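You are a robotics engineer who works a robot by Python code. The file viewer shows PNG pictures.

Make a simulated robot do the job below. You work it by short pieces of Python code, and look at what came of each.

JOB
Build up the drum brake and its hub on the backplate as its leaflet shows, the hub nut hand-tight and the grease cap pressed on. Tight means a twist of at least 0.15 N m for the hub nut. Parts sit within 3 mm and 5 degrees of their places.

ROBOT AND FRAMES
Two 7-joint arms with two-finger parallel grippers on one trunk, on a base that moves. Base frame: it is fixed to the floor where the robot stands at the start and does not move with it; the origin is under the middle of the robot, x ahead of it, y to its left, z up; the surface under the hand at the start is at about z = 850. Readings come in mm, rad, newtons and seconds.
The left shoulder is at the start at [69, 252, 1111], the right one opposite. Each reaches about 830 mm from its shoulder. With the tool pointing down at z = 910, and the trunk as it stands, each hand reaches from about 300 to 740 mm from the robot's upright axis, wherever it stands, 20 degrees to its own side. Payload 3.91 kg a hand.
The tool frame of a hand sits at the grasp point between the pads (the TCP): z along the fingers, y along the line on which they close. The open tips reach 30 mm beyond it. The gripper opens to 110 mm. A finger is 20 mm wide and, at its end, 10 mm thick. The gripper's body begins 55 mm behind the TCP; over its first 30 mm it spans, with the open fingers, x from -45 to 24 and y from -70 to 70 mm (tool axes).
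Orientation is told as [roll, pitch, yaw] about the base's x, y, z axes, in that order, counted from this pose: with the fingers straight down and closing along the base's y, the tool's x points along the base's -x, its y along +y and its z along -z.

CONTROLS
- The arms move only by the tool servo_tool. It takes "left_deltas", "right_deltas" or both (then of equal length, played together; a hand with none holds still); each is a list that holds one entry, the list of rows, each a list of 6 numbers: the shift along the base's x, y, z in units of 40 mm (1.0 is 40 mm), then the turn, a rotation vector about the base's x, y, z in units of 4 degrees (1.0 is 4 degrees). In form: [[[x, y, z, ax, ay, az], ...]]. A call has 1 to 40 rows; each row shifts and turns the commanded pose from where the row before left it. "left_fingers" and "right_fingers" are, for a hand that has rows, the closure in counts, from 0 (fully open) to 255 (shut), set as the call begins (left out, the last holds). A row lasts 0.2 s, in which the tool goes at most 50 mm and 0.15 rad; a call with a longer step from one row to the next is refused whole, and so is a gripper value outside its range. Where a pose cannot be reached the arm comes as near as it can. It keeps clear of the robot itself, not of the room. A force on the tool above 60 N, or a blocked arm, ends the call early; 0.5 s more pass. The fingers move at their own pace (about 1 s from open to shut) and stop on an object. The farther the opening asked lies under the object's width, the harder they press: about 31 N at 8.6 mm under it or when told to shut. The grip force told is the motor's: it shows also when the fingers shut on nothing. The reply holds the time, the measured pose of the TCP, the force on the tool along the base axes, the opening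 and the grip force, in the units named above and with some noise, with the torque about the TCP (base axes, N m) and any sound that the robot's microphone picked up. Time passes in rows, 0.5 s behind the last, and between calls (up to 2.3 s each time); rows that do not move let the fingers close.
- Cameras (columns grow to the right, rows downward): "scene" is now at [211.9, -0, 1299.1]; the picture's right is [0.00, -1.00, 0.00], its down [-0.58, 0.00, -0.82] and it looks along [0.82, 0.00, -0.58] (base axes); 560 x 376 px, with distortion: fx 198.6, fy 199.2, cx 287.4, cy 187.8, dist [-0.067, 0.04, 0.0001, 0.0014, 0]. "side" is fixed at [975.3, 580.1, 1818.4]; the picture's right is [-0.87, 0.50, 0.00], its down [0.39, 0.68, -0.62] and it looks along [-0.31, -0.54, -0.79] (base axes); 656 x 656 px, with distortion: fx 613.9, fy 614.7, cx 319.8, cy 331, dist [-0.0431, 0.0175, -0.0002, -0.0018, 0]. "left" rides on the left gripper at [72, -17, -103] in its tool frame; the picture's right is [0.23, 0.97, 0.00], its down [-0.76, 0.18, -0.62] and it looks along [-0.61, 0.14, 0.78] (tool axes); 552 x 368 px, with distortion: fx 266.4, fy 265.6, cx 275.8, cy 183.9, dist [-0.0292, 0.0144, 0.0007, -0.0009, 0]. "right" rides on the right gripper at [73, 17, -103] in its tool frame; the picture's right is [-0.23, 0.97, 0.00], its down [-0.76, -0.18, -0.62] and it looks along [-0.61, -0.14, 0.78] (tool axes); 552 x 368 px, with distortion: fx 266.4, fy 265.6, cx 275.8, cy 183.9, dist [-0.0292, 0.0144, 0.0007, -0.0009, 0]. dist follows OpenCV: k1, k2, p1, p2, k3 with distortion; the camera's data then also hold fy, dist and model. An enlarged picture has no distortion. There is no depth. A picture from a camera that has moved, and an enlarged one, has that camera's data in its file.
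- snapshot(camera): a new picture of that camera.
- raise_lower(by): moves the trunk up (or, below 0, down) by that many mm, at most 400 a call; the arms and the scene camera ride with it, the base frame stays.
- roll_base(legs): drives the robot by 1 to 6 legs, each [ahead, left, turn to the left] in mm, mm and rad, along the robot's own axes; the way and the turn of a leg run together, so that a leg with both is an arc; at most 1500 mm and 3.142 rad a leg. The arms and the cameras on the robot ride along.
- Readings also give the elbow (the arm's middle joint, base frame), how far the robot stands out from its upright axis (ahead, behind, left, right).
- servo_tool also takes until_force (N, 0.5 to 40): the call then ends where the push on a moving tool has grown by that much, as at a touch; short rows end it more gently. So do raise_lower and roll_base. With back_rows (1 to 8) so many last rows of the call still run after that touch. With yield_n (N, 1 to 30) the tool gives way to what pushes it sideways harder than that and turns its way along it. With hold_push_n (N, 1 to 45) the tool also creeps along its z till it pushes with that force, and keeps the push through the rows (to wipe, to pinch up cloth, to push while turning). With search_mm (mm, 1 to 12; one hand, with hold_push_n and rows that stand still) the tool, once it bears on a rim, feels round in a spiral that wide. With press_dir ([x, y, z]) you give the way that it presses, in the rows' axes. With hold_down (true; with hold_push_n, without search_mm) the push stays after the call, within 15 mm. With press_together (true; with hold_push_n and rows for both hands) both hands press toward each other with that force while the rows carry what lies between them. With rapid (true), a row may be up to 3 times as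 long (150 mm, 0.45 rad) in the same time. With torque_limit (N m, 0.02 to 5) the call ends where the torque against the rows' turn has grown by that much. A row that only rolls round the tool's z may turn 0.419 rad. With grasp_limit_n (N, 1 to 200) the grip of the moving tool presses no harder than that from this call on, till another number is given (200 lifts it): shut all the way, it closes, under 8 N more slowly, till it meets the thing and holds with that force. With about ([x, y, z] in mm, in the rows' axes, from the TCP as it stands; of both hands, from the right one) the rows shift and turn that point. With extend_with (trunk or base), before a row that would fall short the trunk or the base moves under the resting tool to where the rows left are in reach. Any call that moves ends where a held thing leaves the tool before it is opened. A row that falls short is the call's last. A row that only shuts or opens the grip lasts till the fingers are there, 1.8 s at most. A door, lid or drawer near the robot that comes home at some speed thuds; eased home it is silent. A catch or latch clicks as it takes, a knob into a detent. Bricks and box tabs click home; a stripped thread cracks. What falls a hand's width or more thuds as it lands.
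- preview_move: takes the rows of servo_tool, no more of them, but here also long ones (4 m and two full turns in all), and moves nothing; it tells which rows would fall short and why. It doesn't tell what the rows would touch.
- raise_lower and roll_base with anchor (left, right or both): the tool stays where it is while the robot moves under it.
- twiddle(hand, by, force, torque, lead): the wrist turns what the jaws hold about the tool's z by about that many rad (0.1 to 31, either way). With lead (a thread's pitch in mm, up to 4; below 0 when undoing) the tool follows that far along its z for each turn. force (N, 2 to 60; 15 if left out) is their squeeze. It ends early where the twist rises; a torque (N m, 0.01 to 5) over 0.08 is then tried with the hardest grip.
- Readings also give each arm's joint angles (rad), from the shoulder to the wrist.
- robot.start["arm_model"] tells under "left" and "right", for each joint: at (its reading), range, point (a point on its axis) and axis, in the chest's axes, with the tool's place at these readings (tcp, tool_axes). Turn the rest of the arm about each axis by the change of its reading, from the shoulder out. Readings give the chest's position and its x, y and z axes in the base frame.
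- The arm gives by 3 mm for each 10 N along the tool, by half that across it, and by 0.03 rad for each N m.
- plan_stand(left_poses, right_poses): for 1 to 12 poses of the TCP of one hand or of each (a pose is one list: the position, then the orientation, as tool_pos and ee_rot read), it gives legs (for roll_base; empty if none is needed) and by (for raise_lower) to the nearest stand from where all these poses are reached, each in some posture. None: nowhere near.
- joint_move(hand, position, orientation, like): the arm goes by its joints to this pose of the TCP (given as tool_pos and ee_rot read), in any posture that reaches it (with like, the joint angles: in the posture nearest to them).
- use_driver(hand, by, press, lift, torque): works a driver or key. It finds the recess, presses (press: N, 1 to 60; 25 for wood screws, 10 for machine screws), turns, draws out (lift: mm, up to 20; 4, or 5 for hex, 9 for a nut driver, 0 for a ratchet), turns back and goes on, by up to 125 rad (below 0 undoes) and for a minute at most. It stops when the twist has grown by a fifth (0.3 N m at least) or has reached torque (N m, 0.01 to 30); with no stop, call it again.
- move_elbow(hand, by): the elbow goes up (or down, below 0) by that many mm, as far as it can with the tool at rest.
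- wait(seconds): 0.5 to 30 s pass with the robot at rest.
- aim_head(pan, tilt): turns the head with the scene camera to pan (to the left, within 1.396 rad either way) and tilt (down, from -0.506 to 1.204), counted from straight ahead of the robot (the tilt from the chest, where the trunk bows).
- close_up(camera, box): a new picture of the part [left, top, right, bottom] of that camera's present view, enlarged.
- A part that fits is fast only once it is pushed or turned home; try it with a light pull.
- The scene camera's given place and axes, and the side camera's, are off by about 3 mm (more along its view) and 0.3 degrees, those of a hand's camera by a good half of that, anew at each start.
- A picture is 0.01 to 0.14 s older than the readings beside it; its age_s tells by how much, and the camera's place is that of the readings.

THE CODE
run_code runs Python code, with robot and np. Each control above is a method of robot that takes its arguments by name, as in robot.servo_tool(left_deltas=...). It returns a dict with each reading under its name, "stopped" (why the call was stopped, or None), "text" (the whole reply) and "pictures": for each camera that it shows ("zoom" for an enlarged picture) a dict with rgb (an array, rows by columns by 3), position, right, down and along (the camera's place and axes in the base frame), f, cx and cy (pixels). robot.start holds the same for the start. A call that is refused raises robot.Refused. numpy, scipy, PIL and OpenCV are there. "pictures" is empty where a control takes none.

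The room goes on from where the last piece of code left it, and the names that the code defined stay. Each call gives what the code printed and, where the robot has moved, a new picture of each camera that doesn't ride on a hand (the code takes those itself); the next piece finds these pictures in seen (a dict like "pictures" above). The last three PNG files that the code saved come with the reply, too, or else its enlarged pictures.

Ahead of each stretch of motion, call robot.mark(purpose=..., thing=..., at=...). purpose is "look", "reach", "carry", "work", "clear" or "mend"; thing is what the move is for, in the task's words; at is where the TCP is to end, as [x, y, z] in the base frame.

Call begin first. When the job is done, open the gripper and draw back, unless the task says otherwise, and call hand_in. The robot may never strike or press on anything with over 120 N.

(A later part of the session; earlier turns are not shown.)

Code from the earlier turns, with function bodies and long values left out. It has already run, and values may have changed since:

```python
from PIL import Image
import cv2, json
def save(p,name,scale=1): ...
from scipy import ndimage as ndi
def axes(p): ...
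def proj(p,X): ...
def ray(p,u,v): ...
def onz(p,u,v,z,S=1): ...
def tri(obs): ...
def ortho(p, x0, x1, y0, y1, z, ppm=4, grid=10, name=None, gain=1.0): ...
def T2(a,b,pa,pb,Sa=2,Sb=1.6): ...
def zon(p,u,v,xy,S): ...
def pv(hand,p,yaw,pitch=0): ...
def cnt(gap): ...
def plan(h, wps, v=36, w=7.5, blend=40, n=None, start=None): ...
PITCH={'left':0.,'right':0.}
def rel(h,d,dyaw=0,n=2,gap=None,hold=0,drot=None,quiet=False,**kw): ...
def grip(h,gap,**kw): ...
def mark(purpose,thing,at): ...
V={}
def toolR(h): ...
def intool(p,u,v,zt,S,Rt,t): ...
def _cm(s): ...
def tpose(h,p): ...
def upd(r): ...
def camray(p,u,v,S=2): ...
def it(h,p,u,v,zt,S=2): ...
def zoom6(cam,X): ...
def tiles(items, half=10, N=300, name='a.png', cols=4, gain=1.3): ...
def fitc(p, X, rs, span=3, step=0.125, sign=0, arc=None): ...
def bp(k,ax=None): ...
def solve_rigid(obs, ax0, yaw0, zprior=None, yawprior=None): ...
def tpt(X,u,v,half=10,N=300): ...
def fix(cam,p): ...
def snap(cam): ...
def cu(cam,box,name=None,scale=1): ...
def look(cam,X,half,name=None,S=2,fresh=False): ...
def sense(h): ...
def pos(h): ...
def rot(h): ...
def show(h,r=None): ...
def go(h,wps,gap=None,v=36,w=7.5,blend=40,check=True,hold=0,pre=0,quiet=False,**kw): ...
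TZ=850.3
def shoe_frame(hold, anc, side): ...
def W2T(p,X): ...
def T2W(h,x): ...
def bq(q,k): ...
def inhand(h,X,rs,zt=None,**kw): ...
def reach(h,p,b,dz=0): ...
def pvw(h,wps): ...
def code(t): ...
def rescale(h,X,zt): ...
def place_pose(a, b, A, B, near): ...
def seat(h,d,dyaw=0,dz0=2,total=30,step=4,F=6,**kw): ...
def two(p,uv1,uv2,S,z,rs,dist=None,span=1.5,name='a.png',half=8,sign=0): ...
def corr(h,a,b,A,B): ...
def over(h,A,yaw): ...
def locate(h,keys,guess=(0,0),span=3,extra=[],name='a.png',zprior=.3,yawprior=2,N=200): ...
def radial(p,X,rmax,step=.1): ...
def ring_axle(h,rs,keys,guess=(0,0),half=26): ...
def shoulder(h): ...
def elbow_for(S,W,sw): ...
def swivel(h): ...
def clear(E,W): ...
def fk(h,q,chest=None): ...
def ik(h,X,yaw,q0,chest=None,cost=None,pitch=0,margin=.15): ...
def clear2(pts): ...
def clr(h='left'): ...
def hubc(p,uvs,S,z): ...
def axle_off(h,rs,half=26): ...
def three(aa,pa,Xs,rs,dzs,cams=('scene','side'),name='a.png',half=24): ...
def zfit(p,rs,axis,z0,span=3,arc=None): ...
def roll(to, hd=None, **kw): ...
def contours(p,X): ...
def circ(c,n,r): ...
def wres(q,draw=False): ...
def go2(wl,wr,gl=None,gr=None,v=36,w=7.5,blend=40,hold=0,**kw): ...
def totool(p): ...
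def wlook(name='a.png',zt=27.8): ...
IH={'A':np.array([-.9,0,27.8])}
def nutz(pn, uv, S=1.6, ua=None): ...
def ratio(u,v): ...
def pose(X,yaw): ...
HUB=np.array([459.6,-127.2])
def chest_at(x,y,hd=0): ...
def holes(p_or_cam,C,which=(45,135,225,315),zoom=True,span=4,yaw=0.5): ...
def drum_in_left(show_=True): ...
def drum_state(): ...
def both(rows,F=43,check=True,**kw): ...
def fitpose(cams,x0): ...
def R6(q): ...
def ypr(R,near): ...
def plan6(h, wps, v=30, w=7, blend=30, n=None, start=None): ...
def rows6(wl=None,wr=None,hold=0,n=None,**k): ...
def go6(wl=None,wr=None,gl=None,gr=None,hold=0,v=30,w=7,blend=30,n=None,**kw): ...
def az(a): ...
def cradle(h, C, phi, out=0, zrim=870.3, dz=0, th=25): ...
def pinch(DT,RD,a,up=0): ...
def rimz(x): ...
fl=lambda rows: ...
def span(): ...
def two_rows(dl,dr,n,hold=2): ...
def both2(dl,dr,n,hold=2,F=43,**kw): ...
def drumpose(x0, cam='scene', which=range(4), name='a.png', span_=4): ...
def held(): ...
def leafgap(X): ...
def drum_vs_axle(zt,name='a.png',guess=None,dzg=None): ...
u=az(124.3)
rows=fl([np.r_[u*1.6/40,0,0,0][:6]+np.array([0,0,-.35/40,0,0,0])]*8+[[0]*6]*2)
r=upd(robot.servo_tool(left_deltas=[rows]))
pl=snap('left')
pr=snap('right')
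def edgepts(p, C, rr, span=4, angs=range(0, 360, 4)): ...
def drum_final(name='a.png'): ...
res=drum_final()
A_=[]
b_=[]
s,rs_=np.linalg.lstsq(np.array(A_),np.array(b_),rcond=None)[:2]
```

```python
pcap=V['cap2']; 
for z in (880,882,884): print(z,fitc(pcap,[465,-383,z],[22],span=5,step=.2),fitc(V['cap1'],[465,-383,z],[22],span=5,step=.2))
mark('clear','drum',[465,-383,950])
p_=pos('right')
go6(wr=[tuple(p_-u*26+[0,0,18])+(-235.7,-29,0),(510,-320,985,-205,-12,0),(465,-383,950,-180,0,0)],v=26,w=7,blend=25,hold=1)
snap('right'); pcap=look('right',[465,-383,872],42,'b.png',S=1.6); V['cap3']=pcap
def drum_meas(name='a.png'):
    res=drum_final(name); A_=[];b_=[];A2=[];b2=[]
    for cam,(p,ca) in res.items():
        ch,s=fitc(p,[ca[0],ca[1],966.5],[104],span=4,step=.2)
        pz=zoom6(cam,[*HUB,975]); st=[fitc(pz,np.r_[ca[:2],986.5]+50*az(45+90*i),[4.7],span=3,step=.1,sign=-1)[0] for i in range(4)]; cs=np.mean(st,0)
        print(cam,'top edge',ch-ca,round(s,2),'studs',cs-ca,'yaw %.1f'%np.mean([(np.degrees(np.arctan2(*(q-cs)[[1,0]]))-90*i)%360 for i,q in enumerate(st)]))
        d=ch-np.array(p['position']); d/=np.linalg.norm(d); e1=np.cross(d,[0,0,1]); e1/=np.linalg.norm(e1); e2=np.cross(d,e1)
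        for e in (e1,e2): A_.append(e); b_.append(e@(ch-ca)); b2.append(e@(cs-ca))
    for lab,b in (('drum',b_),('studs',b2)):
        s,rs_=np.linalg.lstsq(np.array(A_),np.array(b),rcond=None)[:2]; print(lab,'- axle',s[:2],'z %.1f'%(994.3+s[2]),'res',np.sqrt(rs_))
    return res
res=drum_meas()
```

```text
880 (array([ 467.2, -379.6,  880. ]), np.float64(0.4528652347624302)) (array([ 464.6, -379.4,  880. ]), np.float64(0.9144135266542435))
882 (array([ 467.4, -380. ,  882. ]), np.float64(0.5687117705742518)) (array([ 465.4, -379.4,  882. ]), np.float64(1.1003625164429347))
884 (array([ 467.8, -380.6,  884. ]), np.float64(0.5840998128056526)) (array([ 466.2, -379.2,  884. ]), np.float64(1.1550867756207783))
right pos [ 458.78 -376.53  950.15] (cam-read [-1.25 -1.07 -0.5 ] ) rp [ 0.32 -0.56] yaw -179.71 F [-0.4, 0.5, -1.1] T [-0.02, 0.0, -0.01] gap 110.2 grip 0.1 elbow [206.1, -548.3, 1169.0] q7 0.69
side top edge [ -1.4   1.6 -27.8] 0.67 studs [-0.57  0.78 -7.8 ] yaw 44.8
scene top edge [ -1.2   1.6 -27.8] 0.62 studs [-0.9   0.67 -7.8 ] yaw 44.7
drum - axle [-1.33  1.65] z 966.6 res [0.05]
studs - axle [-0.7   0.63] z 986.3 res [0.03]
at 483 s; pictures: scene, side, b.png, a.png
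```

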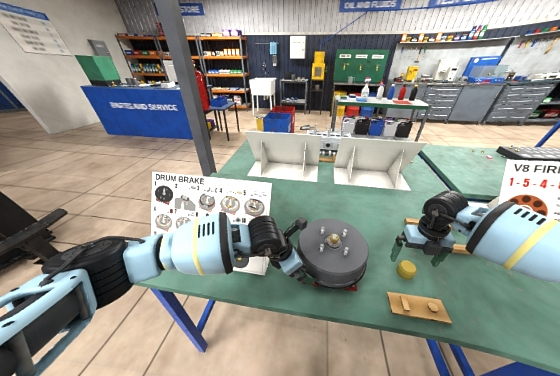

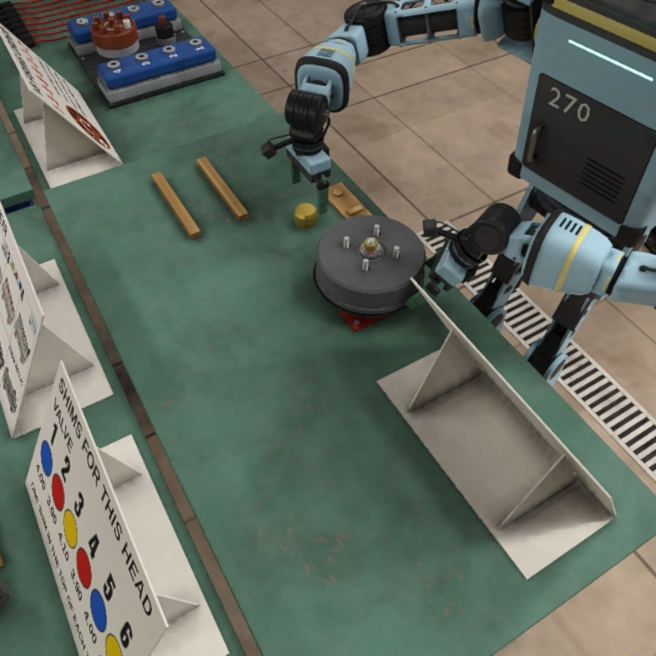

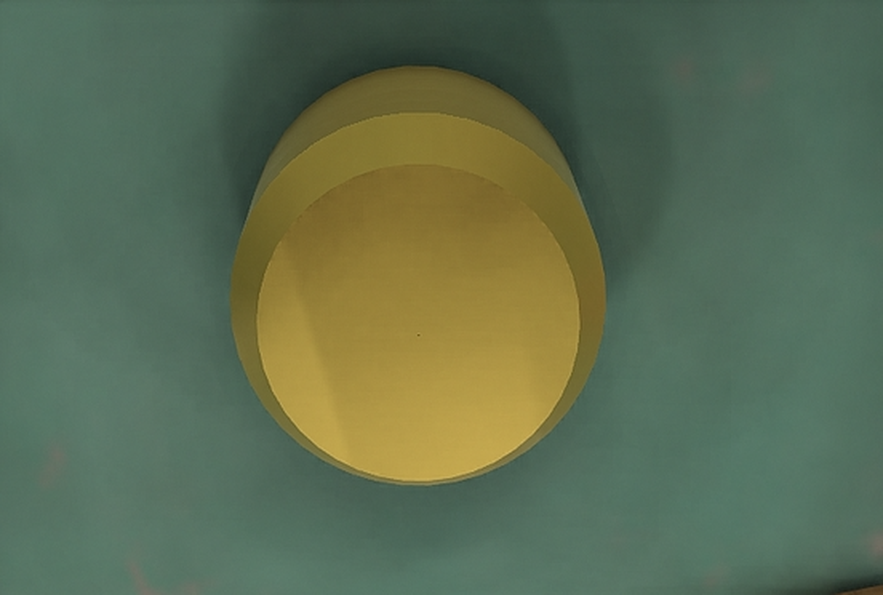

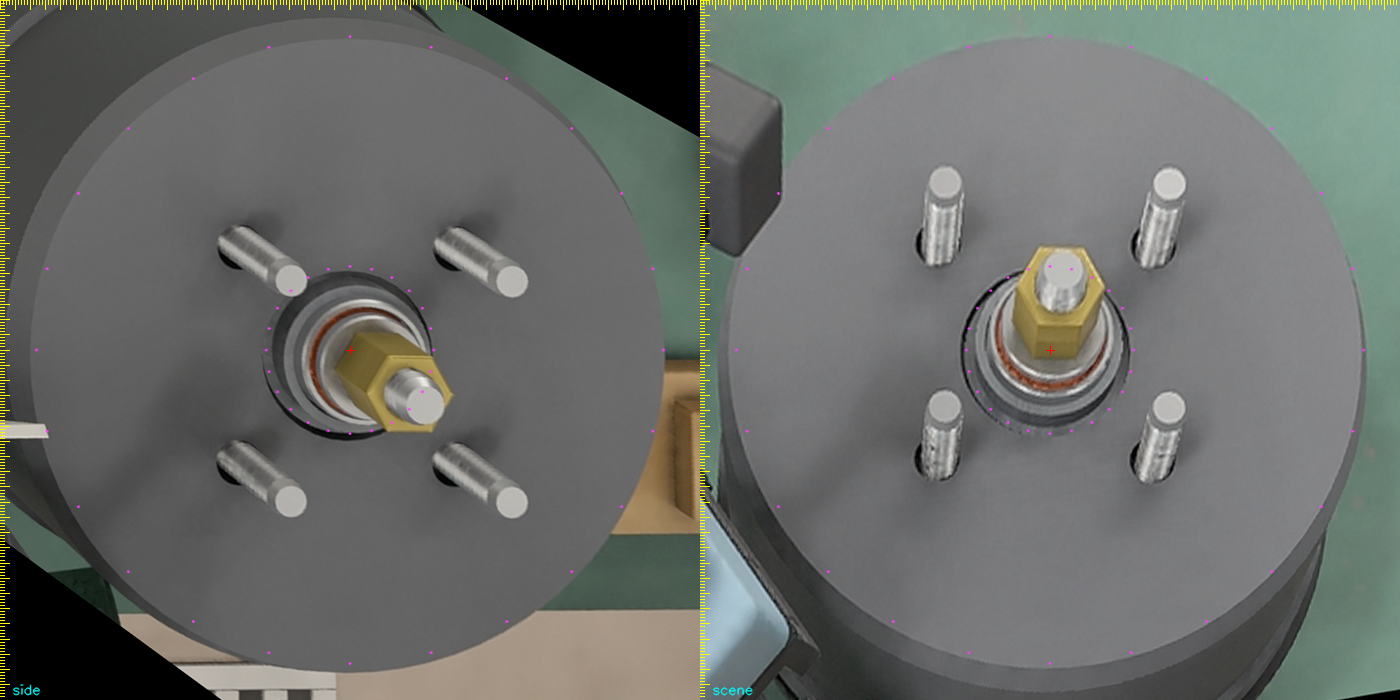

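```python
mark('clear','drum',[325,5,1075])
p_=pos('left')
go6(wl=[tuple(p_+u*8+[-14,-6,40])+(124.4,30,0),(325,5,1075,115,10,0)],v=26,blend=25)
S=1.6
top=[(258,320),(579,320),(418,164),(418,480)]; sh_=[(231,295),(606,295),(418,112)]
for z in (880,882,884,886):
    T=np.array([onz(pcap,a,b,z,S) for a,b in top]); c_,s=fitc(pcap,T.mean(0),[np.linalg.norm(T[0]-T[1])/2],span=2,step=.1); c1,_=fitc(V['cap1'],c_,[np.linalg.norm(T[0]-T[1])/2],span=4,step=.2)
    print(z,c_,'r %.2f'%(np.linalg.norm(T[0]-T[1])/2),'other view',c1)
for z in (874,876,878,880):
    T=np.array([onz(pcap,a,b,z,S) for a,b in sh_]); rr=np.linalg.norm(T[0]-T[1])/2; print('shoulder',z,'r %.2f'%rr,fitc(pcap,[465.5,-380,z],[rr],span=4,step=.1))
for rr in (26,26.5,27): print('bottom',rr,fitc(pcap,[465.5,-380,TZ],[rr],span=4,step=.1,arc=range(-60,40,4)))
print(pcap['position'])
```

```text
left pos [ 327.16    4.91 1072.4 ] (cam-read [ 0.53  1.03 -0.61] ) rp [ 0.07 10.17] yaw 115.24 F [-0.4, 0.0, -0.4] T [0.0, 0.04, 0.03] gap 109.8 grip 0.1 elbow [196.4, 318.6, 1224.9] q7 0.15
880 [ 463.78 -379.12  880.  ] r 22.26 other view [ 464.78 -379.52  880.  ]
882 [ 464.52 -379.28  882.  ] r 22.01 other view [ 465.52 -379.28  882.  ]
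884 [ 465.26 -379.45  884.  ] r 21.75 other view [ 466.06 -379.25  884.  ]
886 [ 466.   -379.61  886.  ] r 21.49 other view [ 466.6  -379.01  886.  ]
shoulder 874 r 26.58 (array([ 464.6, -379.4,  874. ]), np.float64(0.5836857606967291))
shoulder 876 r 26.28 (array([ 465.3, -379.6,  876. ]), np.float64(0.5836224168539047))
shoulder 878 r 25.98 (array([ 466. , -379.7,  878. ]), np.float64(0.583295572300752))
shoulder 880 r 25.68 (array([ 466.8, -379.9,  880. ]), np.float64(0.5851894328991573))
bottom 26 (array([ 466.1, -379.6,  850.3]), np.float64(0.8361656594276429))
bottom 26.5 (array([ 465.5, -379.5,  850.3]), np.float64(0.8236435270309448))
bottom 27 (array([ 465. , -379.4,  850.3]), np.float64(0.7816188621520996))
[ 528.8  -393.67 1052.24]
at 486 s; pictures: scene, side
```

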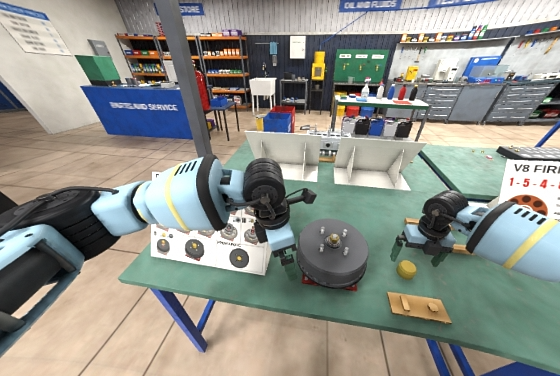

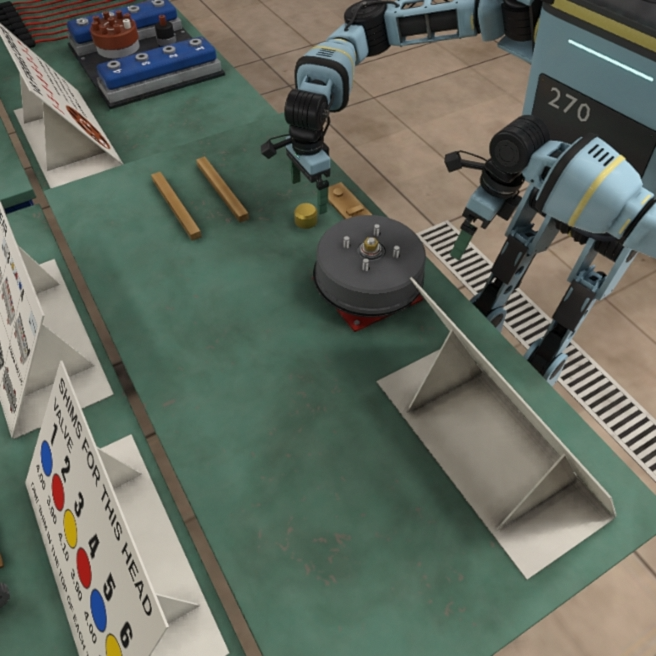

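```python
CAP=np.array([465.7,-379.6,884.3]); PITCH['right']=0
mark('reach','grease cap',[465.7,-379.6,888])
go6(wr=[(465.7,-379.6,925,-180,0,0),(465.7,-379.6,888,-180,0,0)],gr=72,v=20,hold=1)
snap('right'); p=look('right',CAP,40); c_,s=fitc(p,CAP,[21.7],span=4,step=.1); print(c_,W2T(p,c_))
d=c_[:2]-T2W('right',[0,0,4])[:2]; print(d)
if np.abs(d).max()>1.2: rel('right',[d[0],d[1],0],n=1,hold=1)
grip('right',0,grasp_limit_n=25,hold=1)
snap('right'); p=look('right',CAP,45,'a.png',S=1.6); c_,s=fitc(p,CAP,[21.7],span=4,step=.1); IH['Ct']=W2T(p,c_); IH['Cb']=W2T(p,[c_[0],c_[1],TZ]); print(c_,IH['Ct'],IH['Cb'])
```

```text
right pos [ 467.29 -378.93  888.05] (cam-read [-0.43 -0.46 -1.31] ) rp [ 0.12 -0.15] yaw -179.88 F [-0.4, 0.1, -0.5] T [-0.03, 0.04, 0.02] gap 71.9 grip 0.0 elbow [210.1, -531.9, 1143.9] q7 0.64
[ 467.7 -379.5  884.3] [0.64 0.33 3.09]
[ 0.64 -0.33]
right pos [ 467.2  -379.01  887.94] (cam-read [-0.4  -0.42 -1.32] ) rp [ 0.08 -0.14] yaw -179.88 F [0.5, -0.7, 0.4] T [-0.04, 0.0, -0.01] gap 51.7 grip 22.1 elbow [210.1, -531.9, 1143.9] q7 0.64
   {'right_mean force': [0.03, -0.12, -0.04]}
[ 467.7 -379.5  884.3] [0.71 0.27 2.97] [ 0.8   0.22 36.97]
at 489 s; pictures: scene, side, a.png
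```

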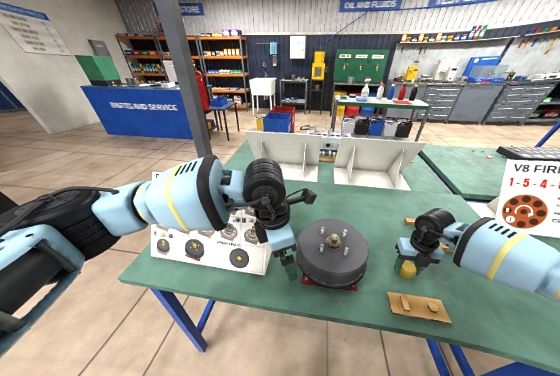

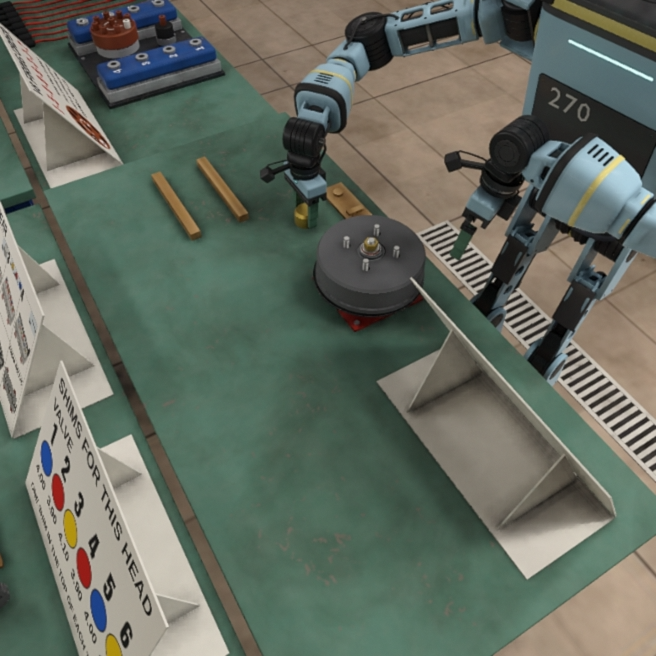

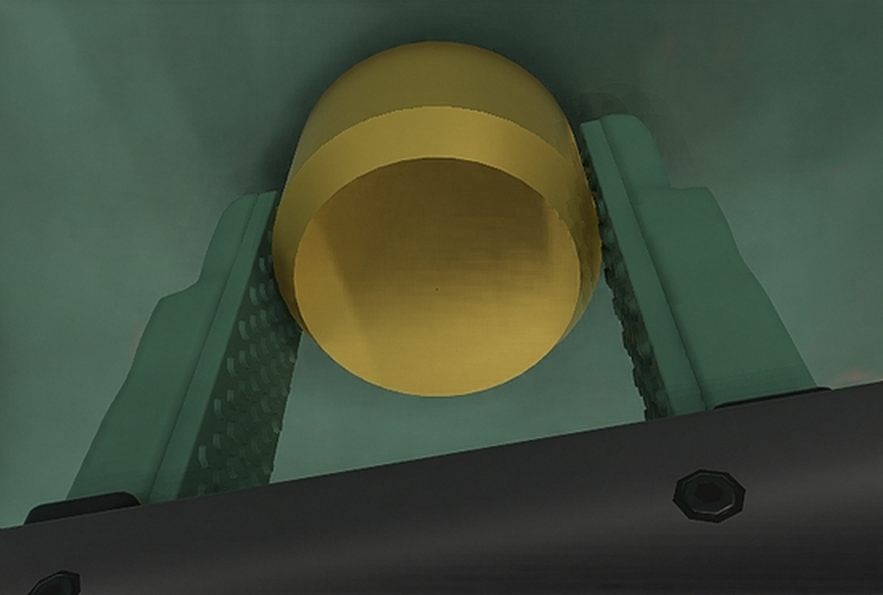

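```python
T_=np.array([458.9-.8,-126.6+.2])
mark('carry','grease cap',[T_[0],T_[1],1003])
go6(wr=[(467,-379,1000,-180,0,0),(463,-270,1052,-180,0,0),(T_[0],T_[1],1052,-180,0,0),(T_[0],T_[1],1015,-180,0,0)],v=30,blend=24,hold=1)
def cap_vs_hub(name='a.png'):
    snap('right'); Wt=T2W('right',IH['Ct']); p=look('right',Wt+[0,0,-25],55,'b.png',S=1.8); c_,s=fitc(p,Wt,[21.7],span=3,step=.1); print('cap slip',W2T(p,c_)-IH['Ct'])
    Wb=T2W('right',IH['Cb'])
    st=[]; items=[]
    for a in (45,315):
        X=np.array([Wb[0],Wb[1],986.4])+50*az(a-.2); pz=zoom6('right',X); q,s=fitc(pz,X,[4.7],span=4,step=.1,sign=-1); st.append(q); items.append(('stud',pz,q,[4.7]))
    mid=(st[0]+st[1])/2; dv=st[0]-st[1]; n_=np.array([dv[1],-dv[0],0])/np.linalg.norm(dv); hubc=mid-n_*35.36
    print('right cam: stud spacing %.2f'%np.linalg.norm(dv),'hub - cap',hubc-Wb,'cap bottom z %.1f'%Wb[2])
    A_=[];b_=[]
    for cam in ('side','scene'):
        snap(cam); pz=zoom6(cam,[*HUB,990]); ct,s=fitc(pz,[HUB[0],HUB[1],Wt[2]],[21.7],span=4,step=.1); items.append((cam,pz,ct,[21.7]))
        ids=(0,1,3) if cam=='side' else (1,2)
        cs=np.mean([fitc(pz,np.r_[HUB,986.4]+50*az(44.8+90*i),[4.7],span=3.5,step=.1,sign=-1)[0]-50*az(44.8+90*i) for i in ids],0)
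        print(cam,'hub - cap',cs-ct)
        d=ct-np.array(pz['position']); d/=np.linalg.norm(d); e1=np.cross(d,[0,0,1]); e1/=np.linalg.norm(e1); e2=np.cross(d,e1)
        for e in (e1,e2): A_.append(e); b_.append(e@(cs-ct))
    s,rs_=np.linalg.lstsq(np.array(A_),np.array(b_),rcond=None)[:2]; print('both: hub - cap',s[:2],'cap top z %.1f'%(986.4-s[2]),np.sqrt(rs_))
    tiles(items,half=28,N=330,name=name)
cap_vs_hub()
ps=look('side',[459.6,-127.2,985],70,'c.png',S=1.3)
```

```text
right pos [ 458.3  -126.88 1013.76] (cam-read [ 0.59 -1.56 -0.87] ) rp [-0.16  0.07] yaw -179.83 F [-0.3, 0.8, -0.8] T [-0.02, 0.01, 0.03] gap 51.7 grip 22.3 elbow [298.8, -388.0, 1171.0] q7 1.10
cap slip [0. 0. 0.]
right cam: stud spacing 69.91 hub - cap [ 0.05  0.85 10.04] cap bottom z 976.4
side hub - cap [  0.6    1.87 -23.95]
scene hub - cap [  0.2    1.3  -23.95]
both: hub - cap [0.39 1.38] cap top z 1010.7 [0.22]
at 493 s; pictures: scene, side, b.png, a.png, c.png
```

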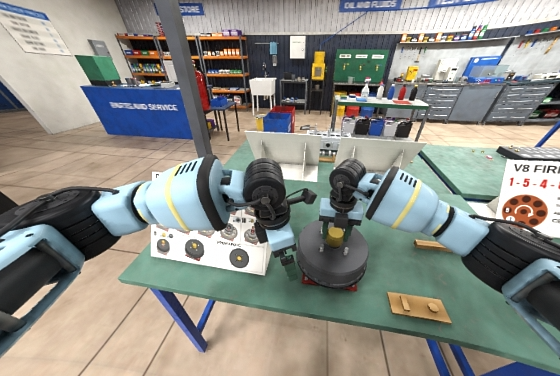

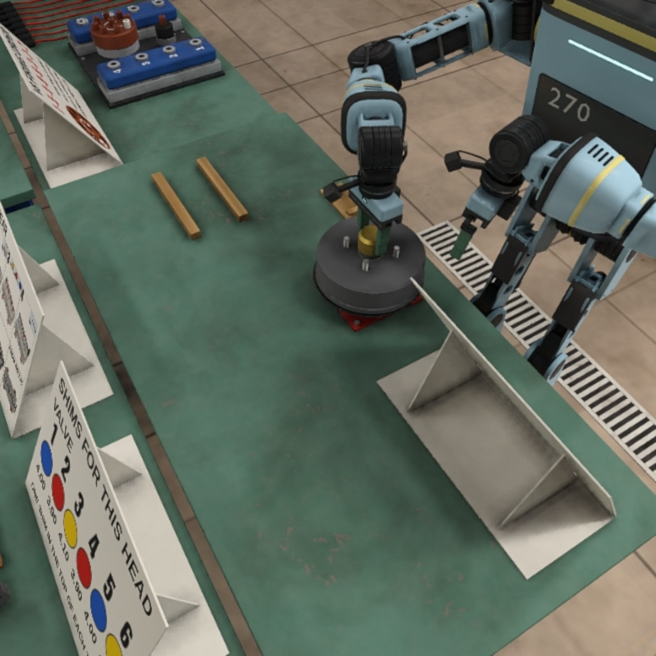

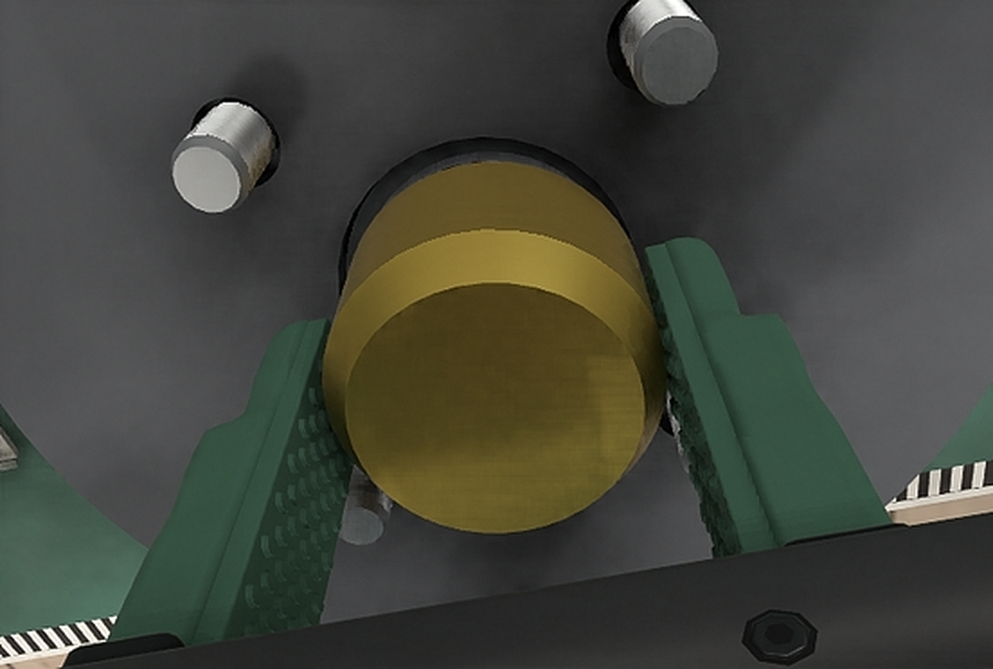

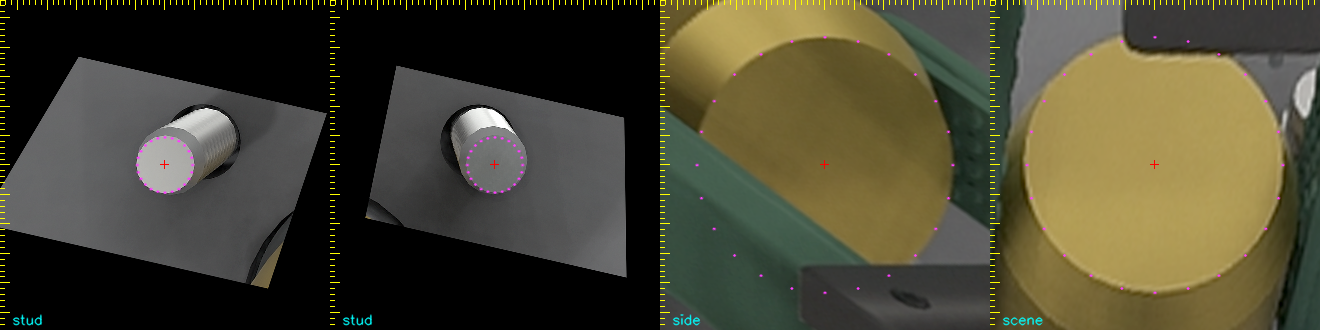

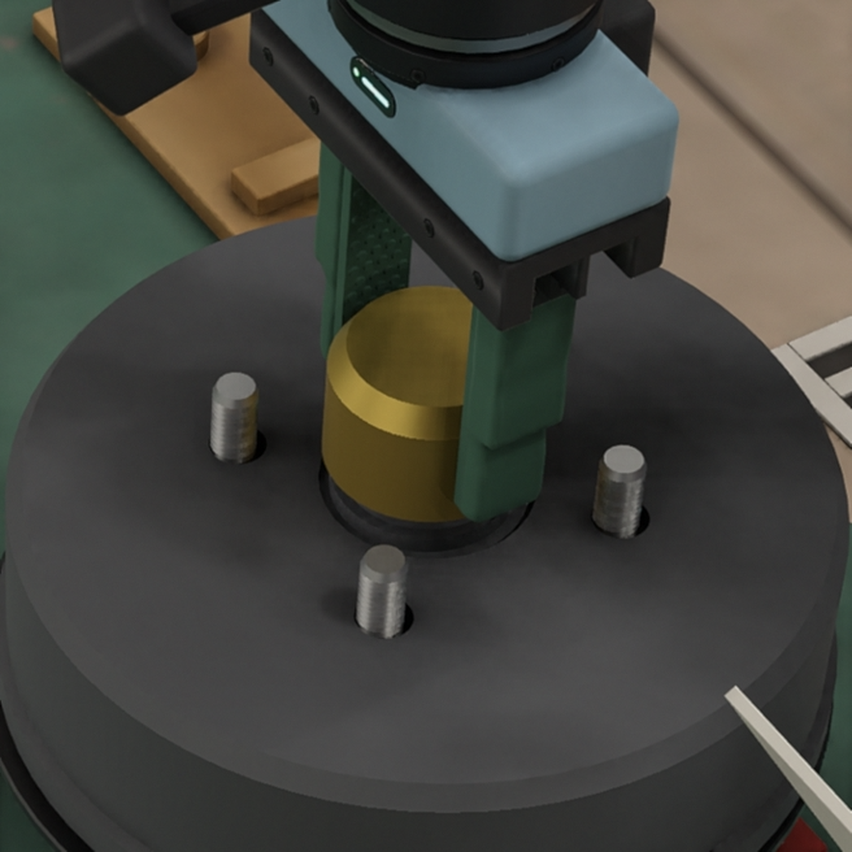

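```python
r=seat('right',(.2,1.2),0,dz0=1.5,total=16,step=1.3,F=6)
cap_vs_hub()
ps=look('side',[459.6,-127.2,980],70,'c.png',S=1.3)
```

```text
right pos [ 457.44 -125.12 1006.76] (cam-read [1.29 0.16 1.52] ) rp [-0.07  0.07] yaw -179.80 F [0.3, 0.7, 0.9] T [-0.01, -0.01, 0.01] gap 51.7 grip 22.6 elbow [295.5, -386.4, 1164.6] q7 1.10
  STOPPED: stopped in row 11 (right hand): the force on the tool changed by as much as was asked; the commanded pose now 
  went down 7.0
cap slip [ 0. -0.  0.]
right cam: stud spacing 70.41 hub - cap [-0.2  -0.55 15.86] cap bottom z 970.5
side hub - cap [  0.1   -0.7  -18.14]
scene hub - cap [  1.3   -0.7  -18.14]
both: hub - cap [ 0.53 -0.41] cap top z 1003.9 [0.31]
at 495 s; pictures: scene, side, b.png, a.png, c.png
```

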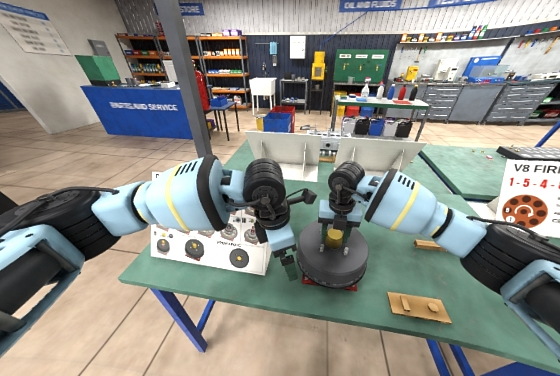

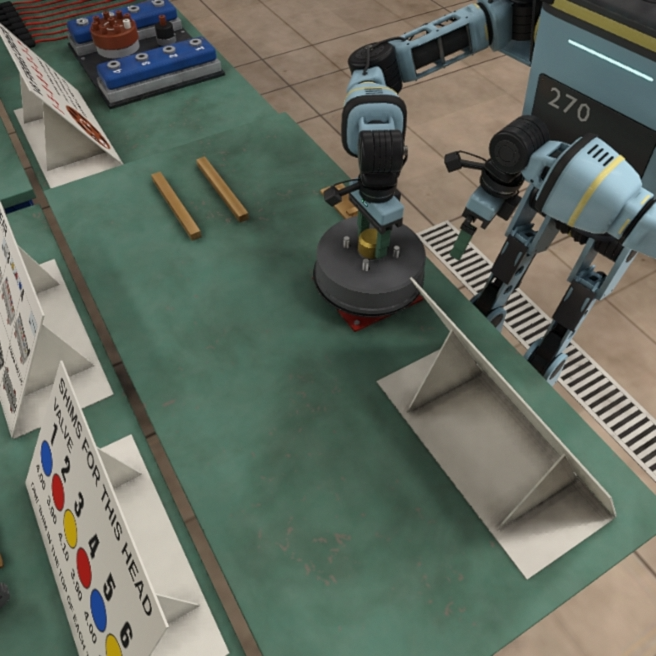

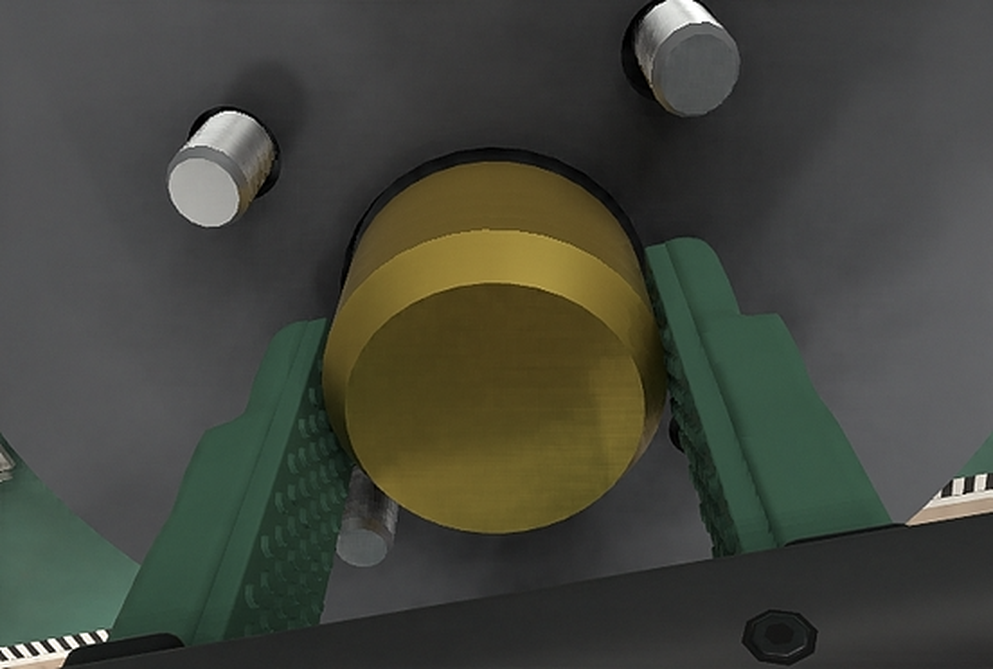

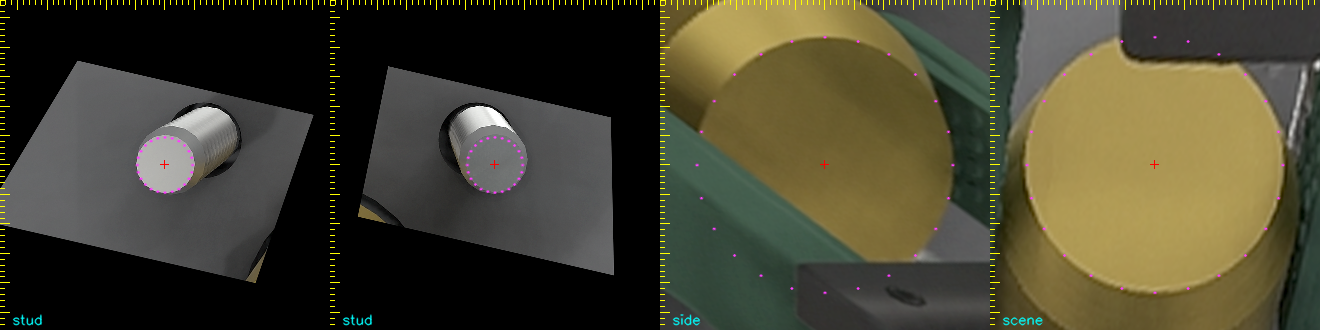

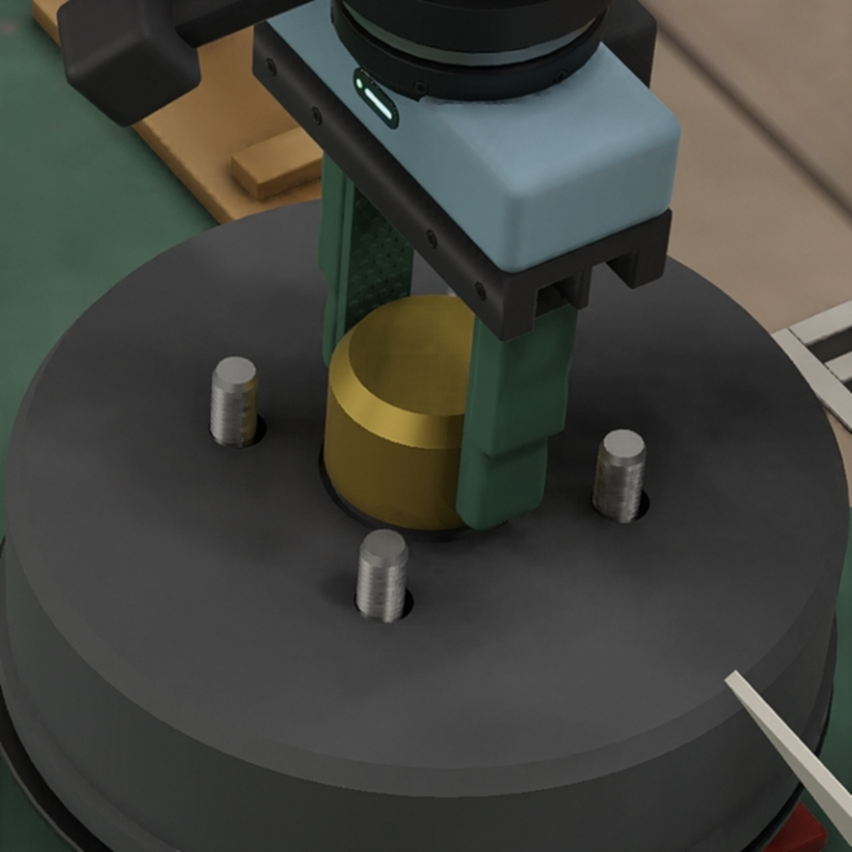

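```python
mark('work','grease cap',[457.8,-125.6,1003])
z0=pos('right')[2]
rows=fl([[.3/40,-.5/40,0,0,0,0]]+[[0,0,-1.2/40,0,0,0]]*11)
r=upd(robot.servo_tool(right_deltas=[rows],right_fingers=255,grasp_limit_n=200,until_force=24)); show('right',r); print('down',z0-pos('right')[2], r.get('heard'))
cap_vs_hub()
ps=look('side',[459.6,-127.2,980],70,'c.png',S=1.3)
```

```text
right pos [ 457.16 -124.56 1004.21] (cam-read [-0.29  0.48  1.62] ) rp [0.41 0.51] yaw -179.72 F [-5.7, -0.1, 20.1] T [-0.46, -0.08, 0.0] gap 51.7 grip 31.2 elbow [292.6, -381.7, 1162.5] q7 1.10
down 2.5475766404273372 None
cap slip [-1.8  -0.21 -0.02]
right cam: stud spacing 70.21 hub - cap [ 0.5  -0.85 18.34] cap bottom z 968.1
side hub - cap [  3.17   0.3  -15.65]
scene hub - cap [  2.    -0.9  -15.65]
both: hub - cap [ 2.61 -0.8 ] cap top z 1002.9 [0.38]
at 498 s; pictures: scene, side, b.png, a.png, c.png
```

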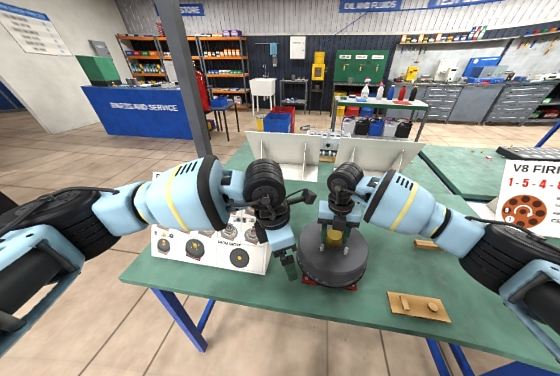

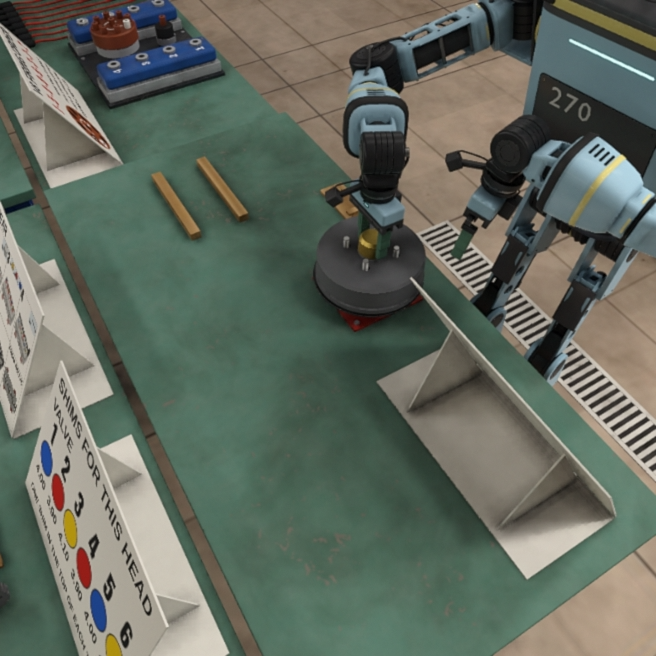

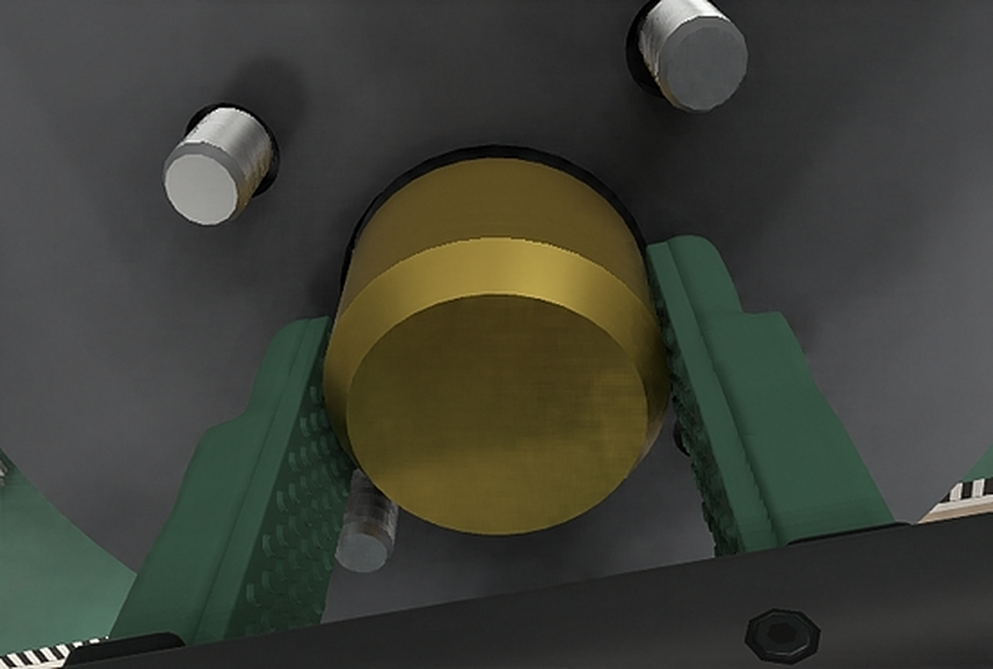

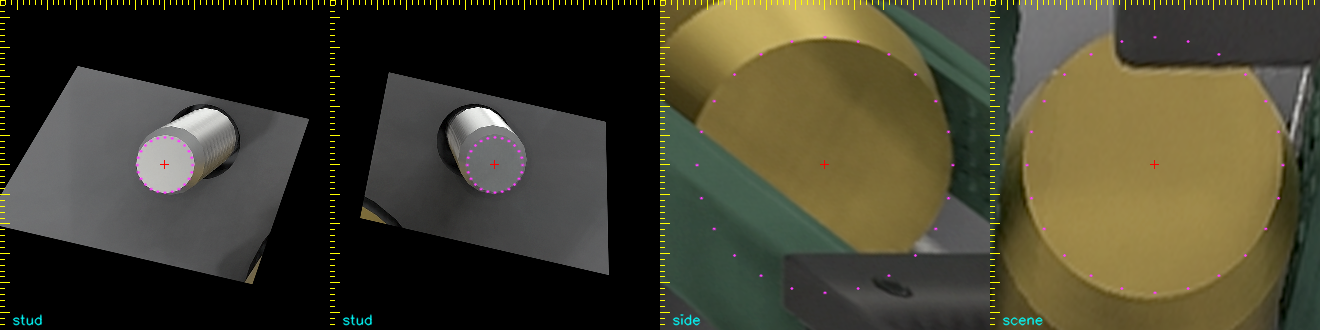

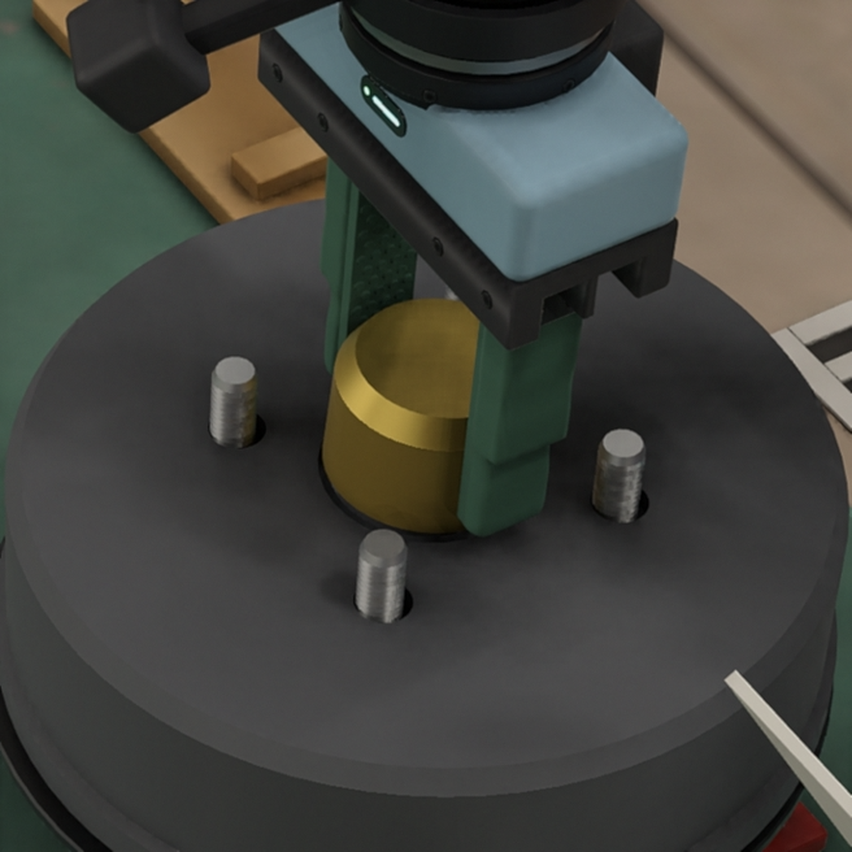

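```python
mark('mend','grease cap',[459.5,-126,1005])
rows=fl([[0,0,-0,0,0,0]][:0]+[[0,-.2/40,4.2/40,0,0,0]]*2+[[0.,-.45/40,0,0,1.5/4,0]]*2+[[0]*6]*2)
r=upd(robot.servo_tool(right_deltas=[rows],about=[0.5,0,-36])); show('right',r); print(r.get('heard'))
def cap_pose(name='a.png'):
    # the cap's top centre from two cameras, its foot from the hand camera, both against the hub's centre
    snap('right'); Wt=T2W('right',IH['Ct']); A_=[];b_=[];items=[]
    for cam in ('side','scene'):
        snap(cam); pz=zoom6(cam,[*HUB,990]); ct,s=fitc(pz,[HUB[0],HUB[1],ZC[0]],[21.7],span=4,step=.1); items.append((cam,pz,ct,[21.7]))
        ids=(0,1,3) if cam=='side' else (1,2)
        cs=np.mean([fitc(pz,np.r_[HUB,986.4]+50*az(44.8+90*i),[4.7],span=3.5,step=.1,sign=-1)[0]-50*az(44.8+90*i) for i in ids],0)
        d=ct-np.array(pz['position']); d/=np.linalg.norm(d); e1=np.cross(d,[0,0,1]); e1/=np.linalg.norm(e1); e2=np.cross(d,e1)
        for e in (e1,e2): A_.append(e); b_.append(e@(ct-cs))
    s,rs_=np.linalg.lstsq(np.array(A_),np.array(b_),rcond=None)[:2]; ZC[0]=986.4+s[2]; print('cap top - hub',s[:2],'top z %.1f'%ZC[0],np.sqrt(rs_))
    tiles(items,half=28,N=400,name=name); return s
ZC=[1003.]
s=cap_pose(); p=look('right',[459,-127,985],55,'b.png',S=1.8)
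ps=look('side',[459.6,-127.2,980],70,'c.png',S=1.3)
```

```text
right pos [ 460.33 -126.42 1003.81] (cam-read [-2.33  0.17 -0.59] ) rp [-0.26 -2.77] yaw -179.64 F [-1.1, 2.1, -1.7] T [0.09, 0.03, -0.01] gap 51.8 grip 30.2 elbow [296.8, -380.3, 1165.8] q7 1.06
   {'right_mean force': [-1.15, 2.01, -1.69]}
None
cap top - hub [ 0.08 -0.4 ] top z 1001.6 [0.29]
at 499 s; pictures: scene, side, a.png, b.png, c.png
```

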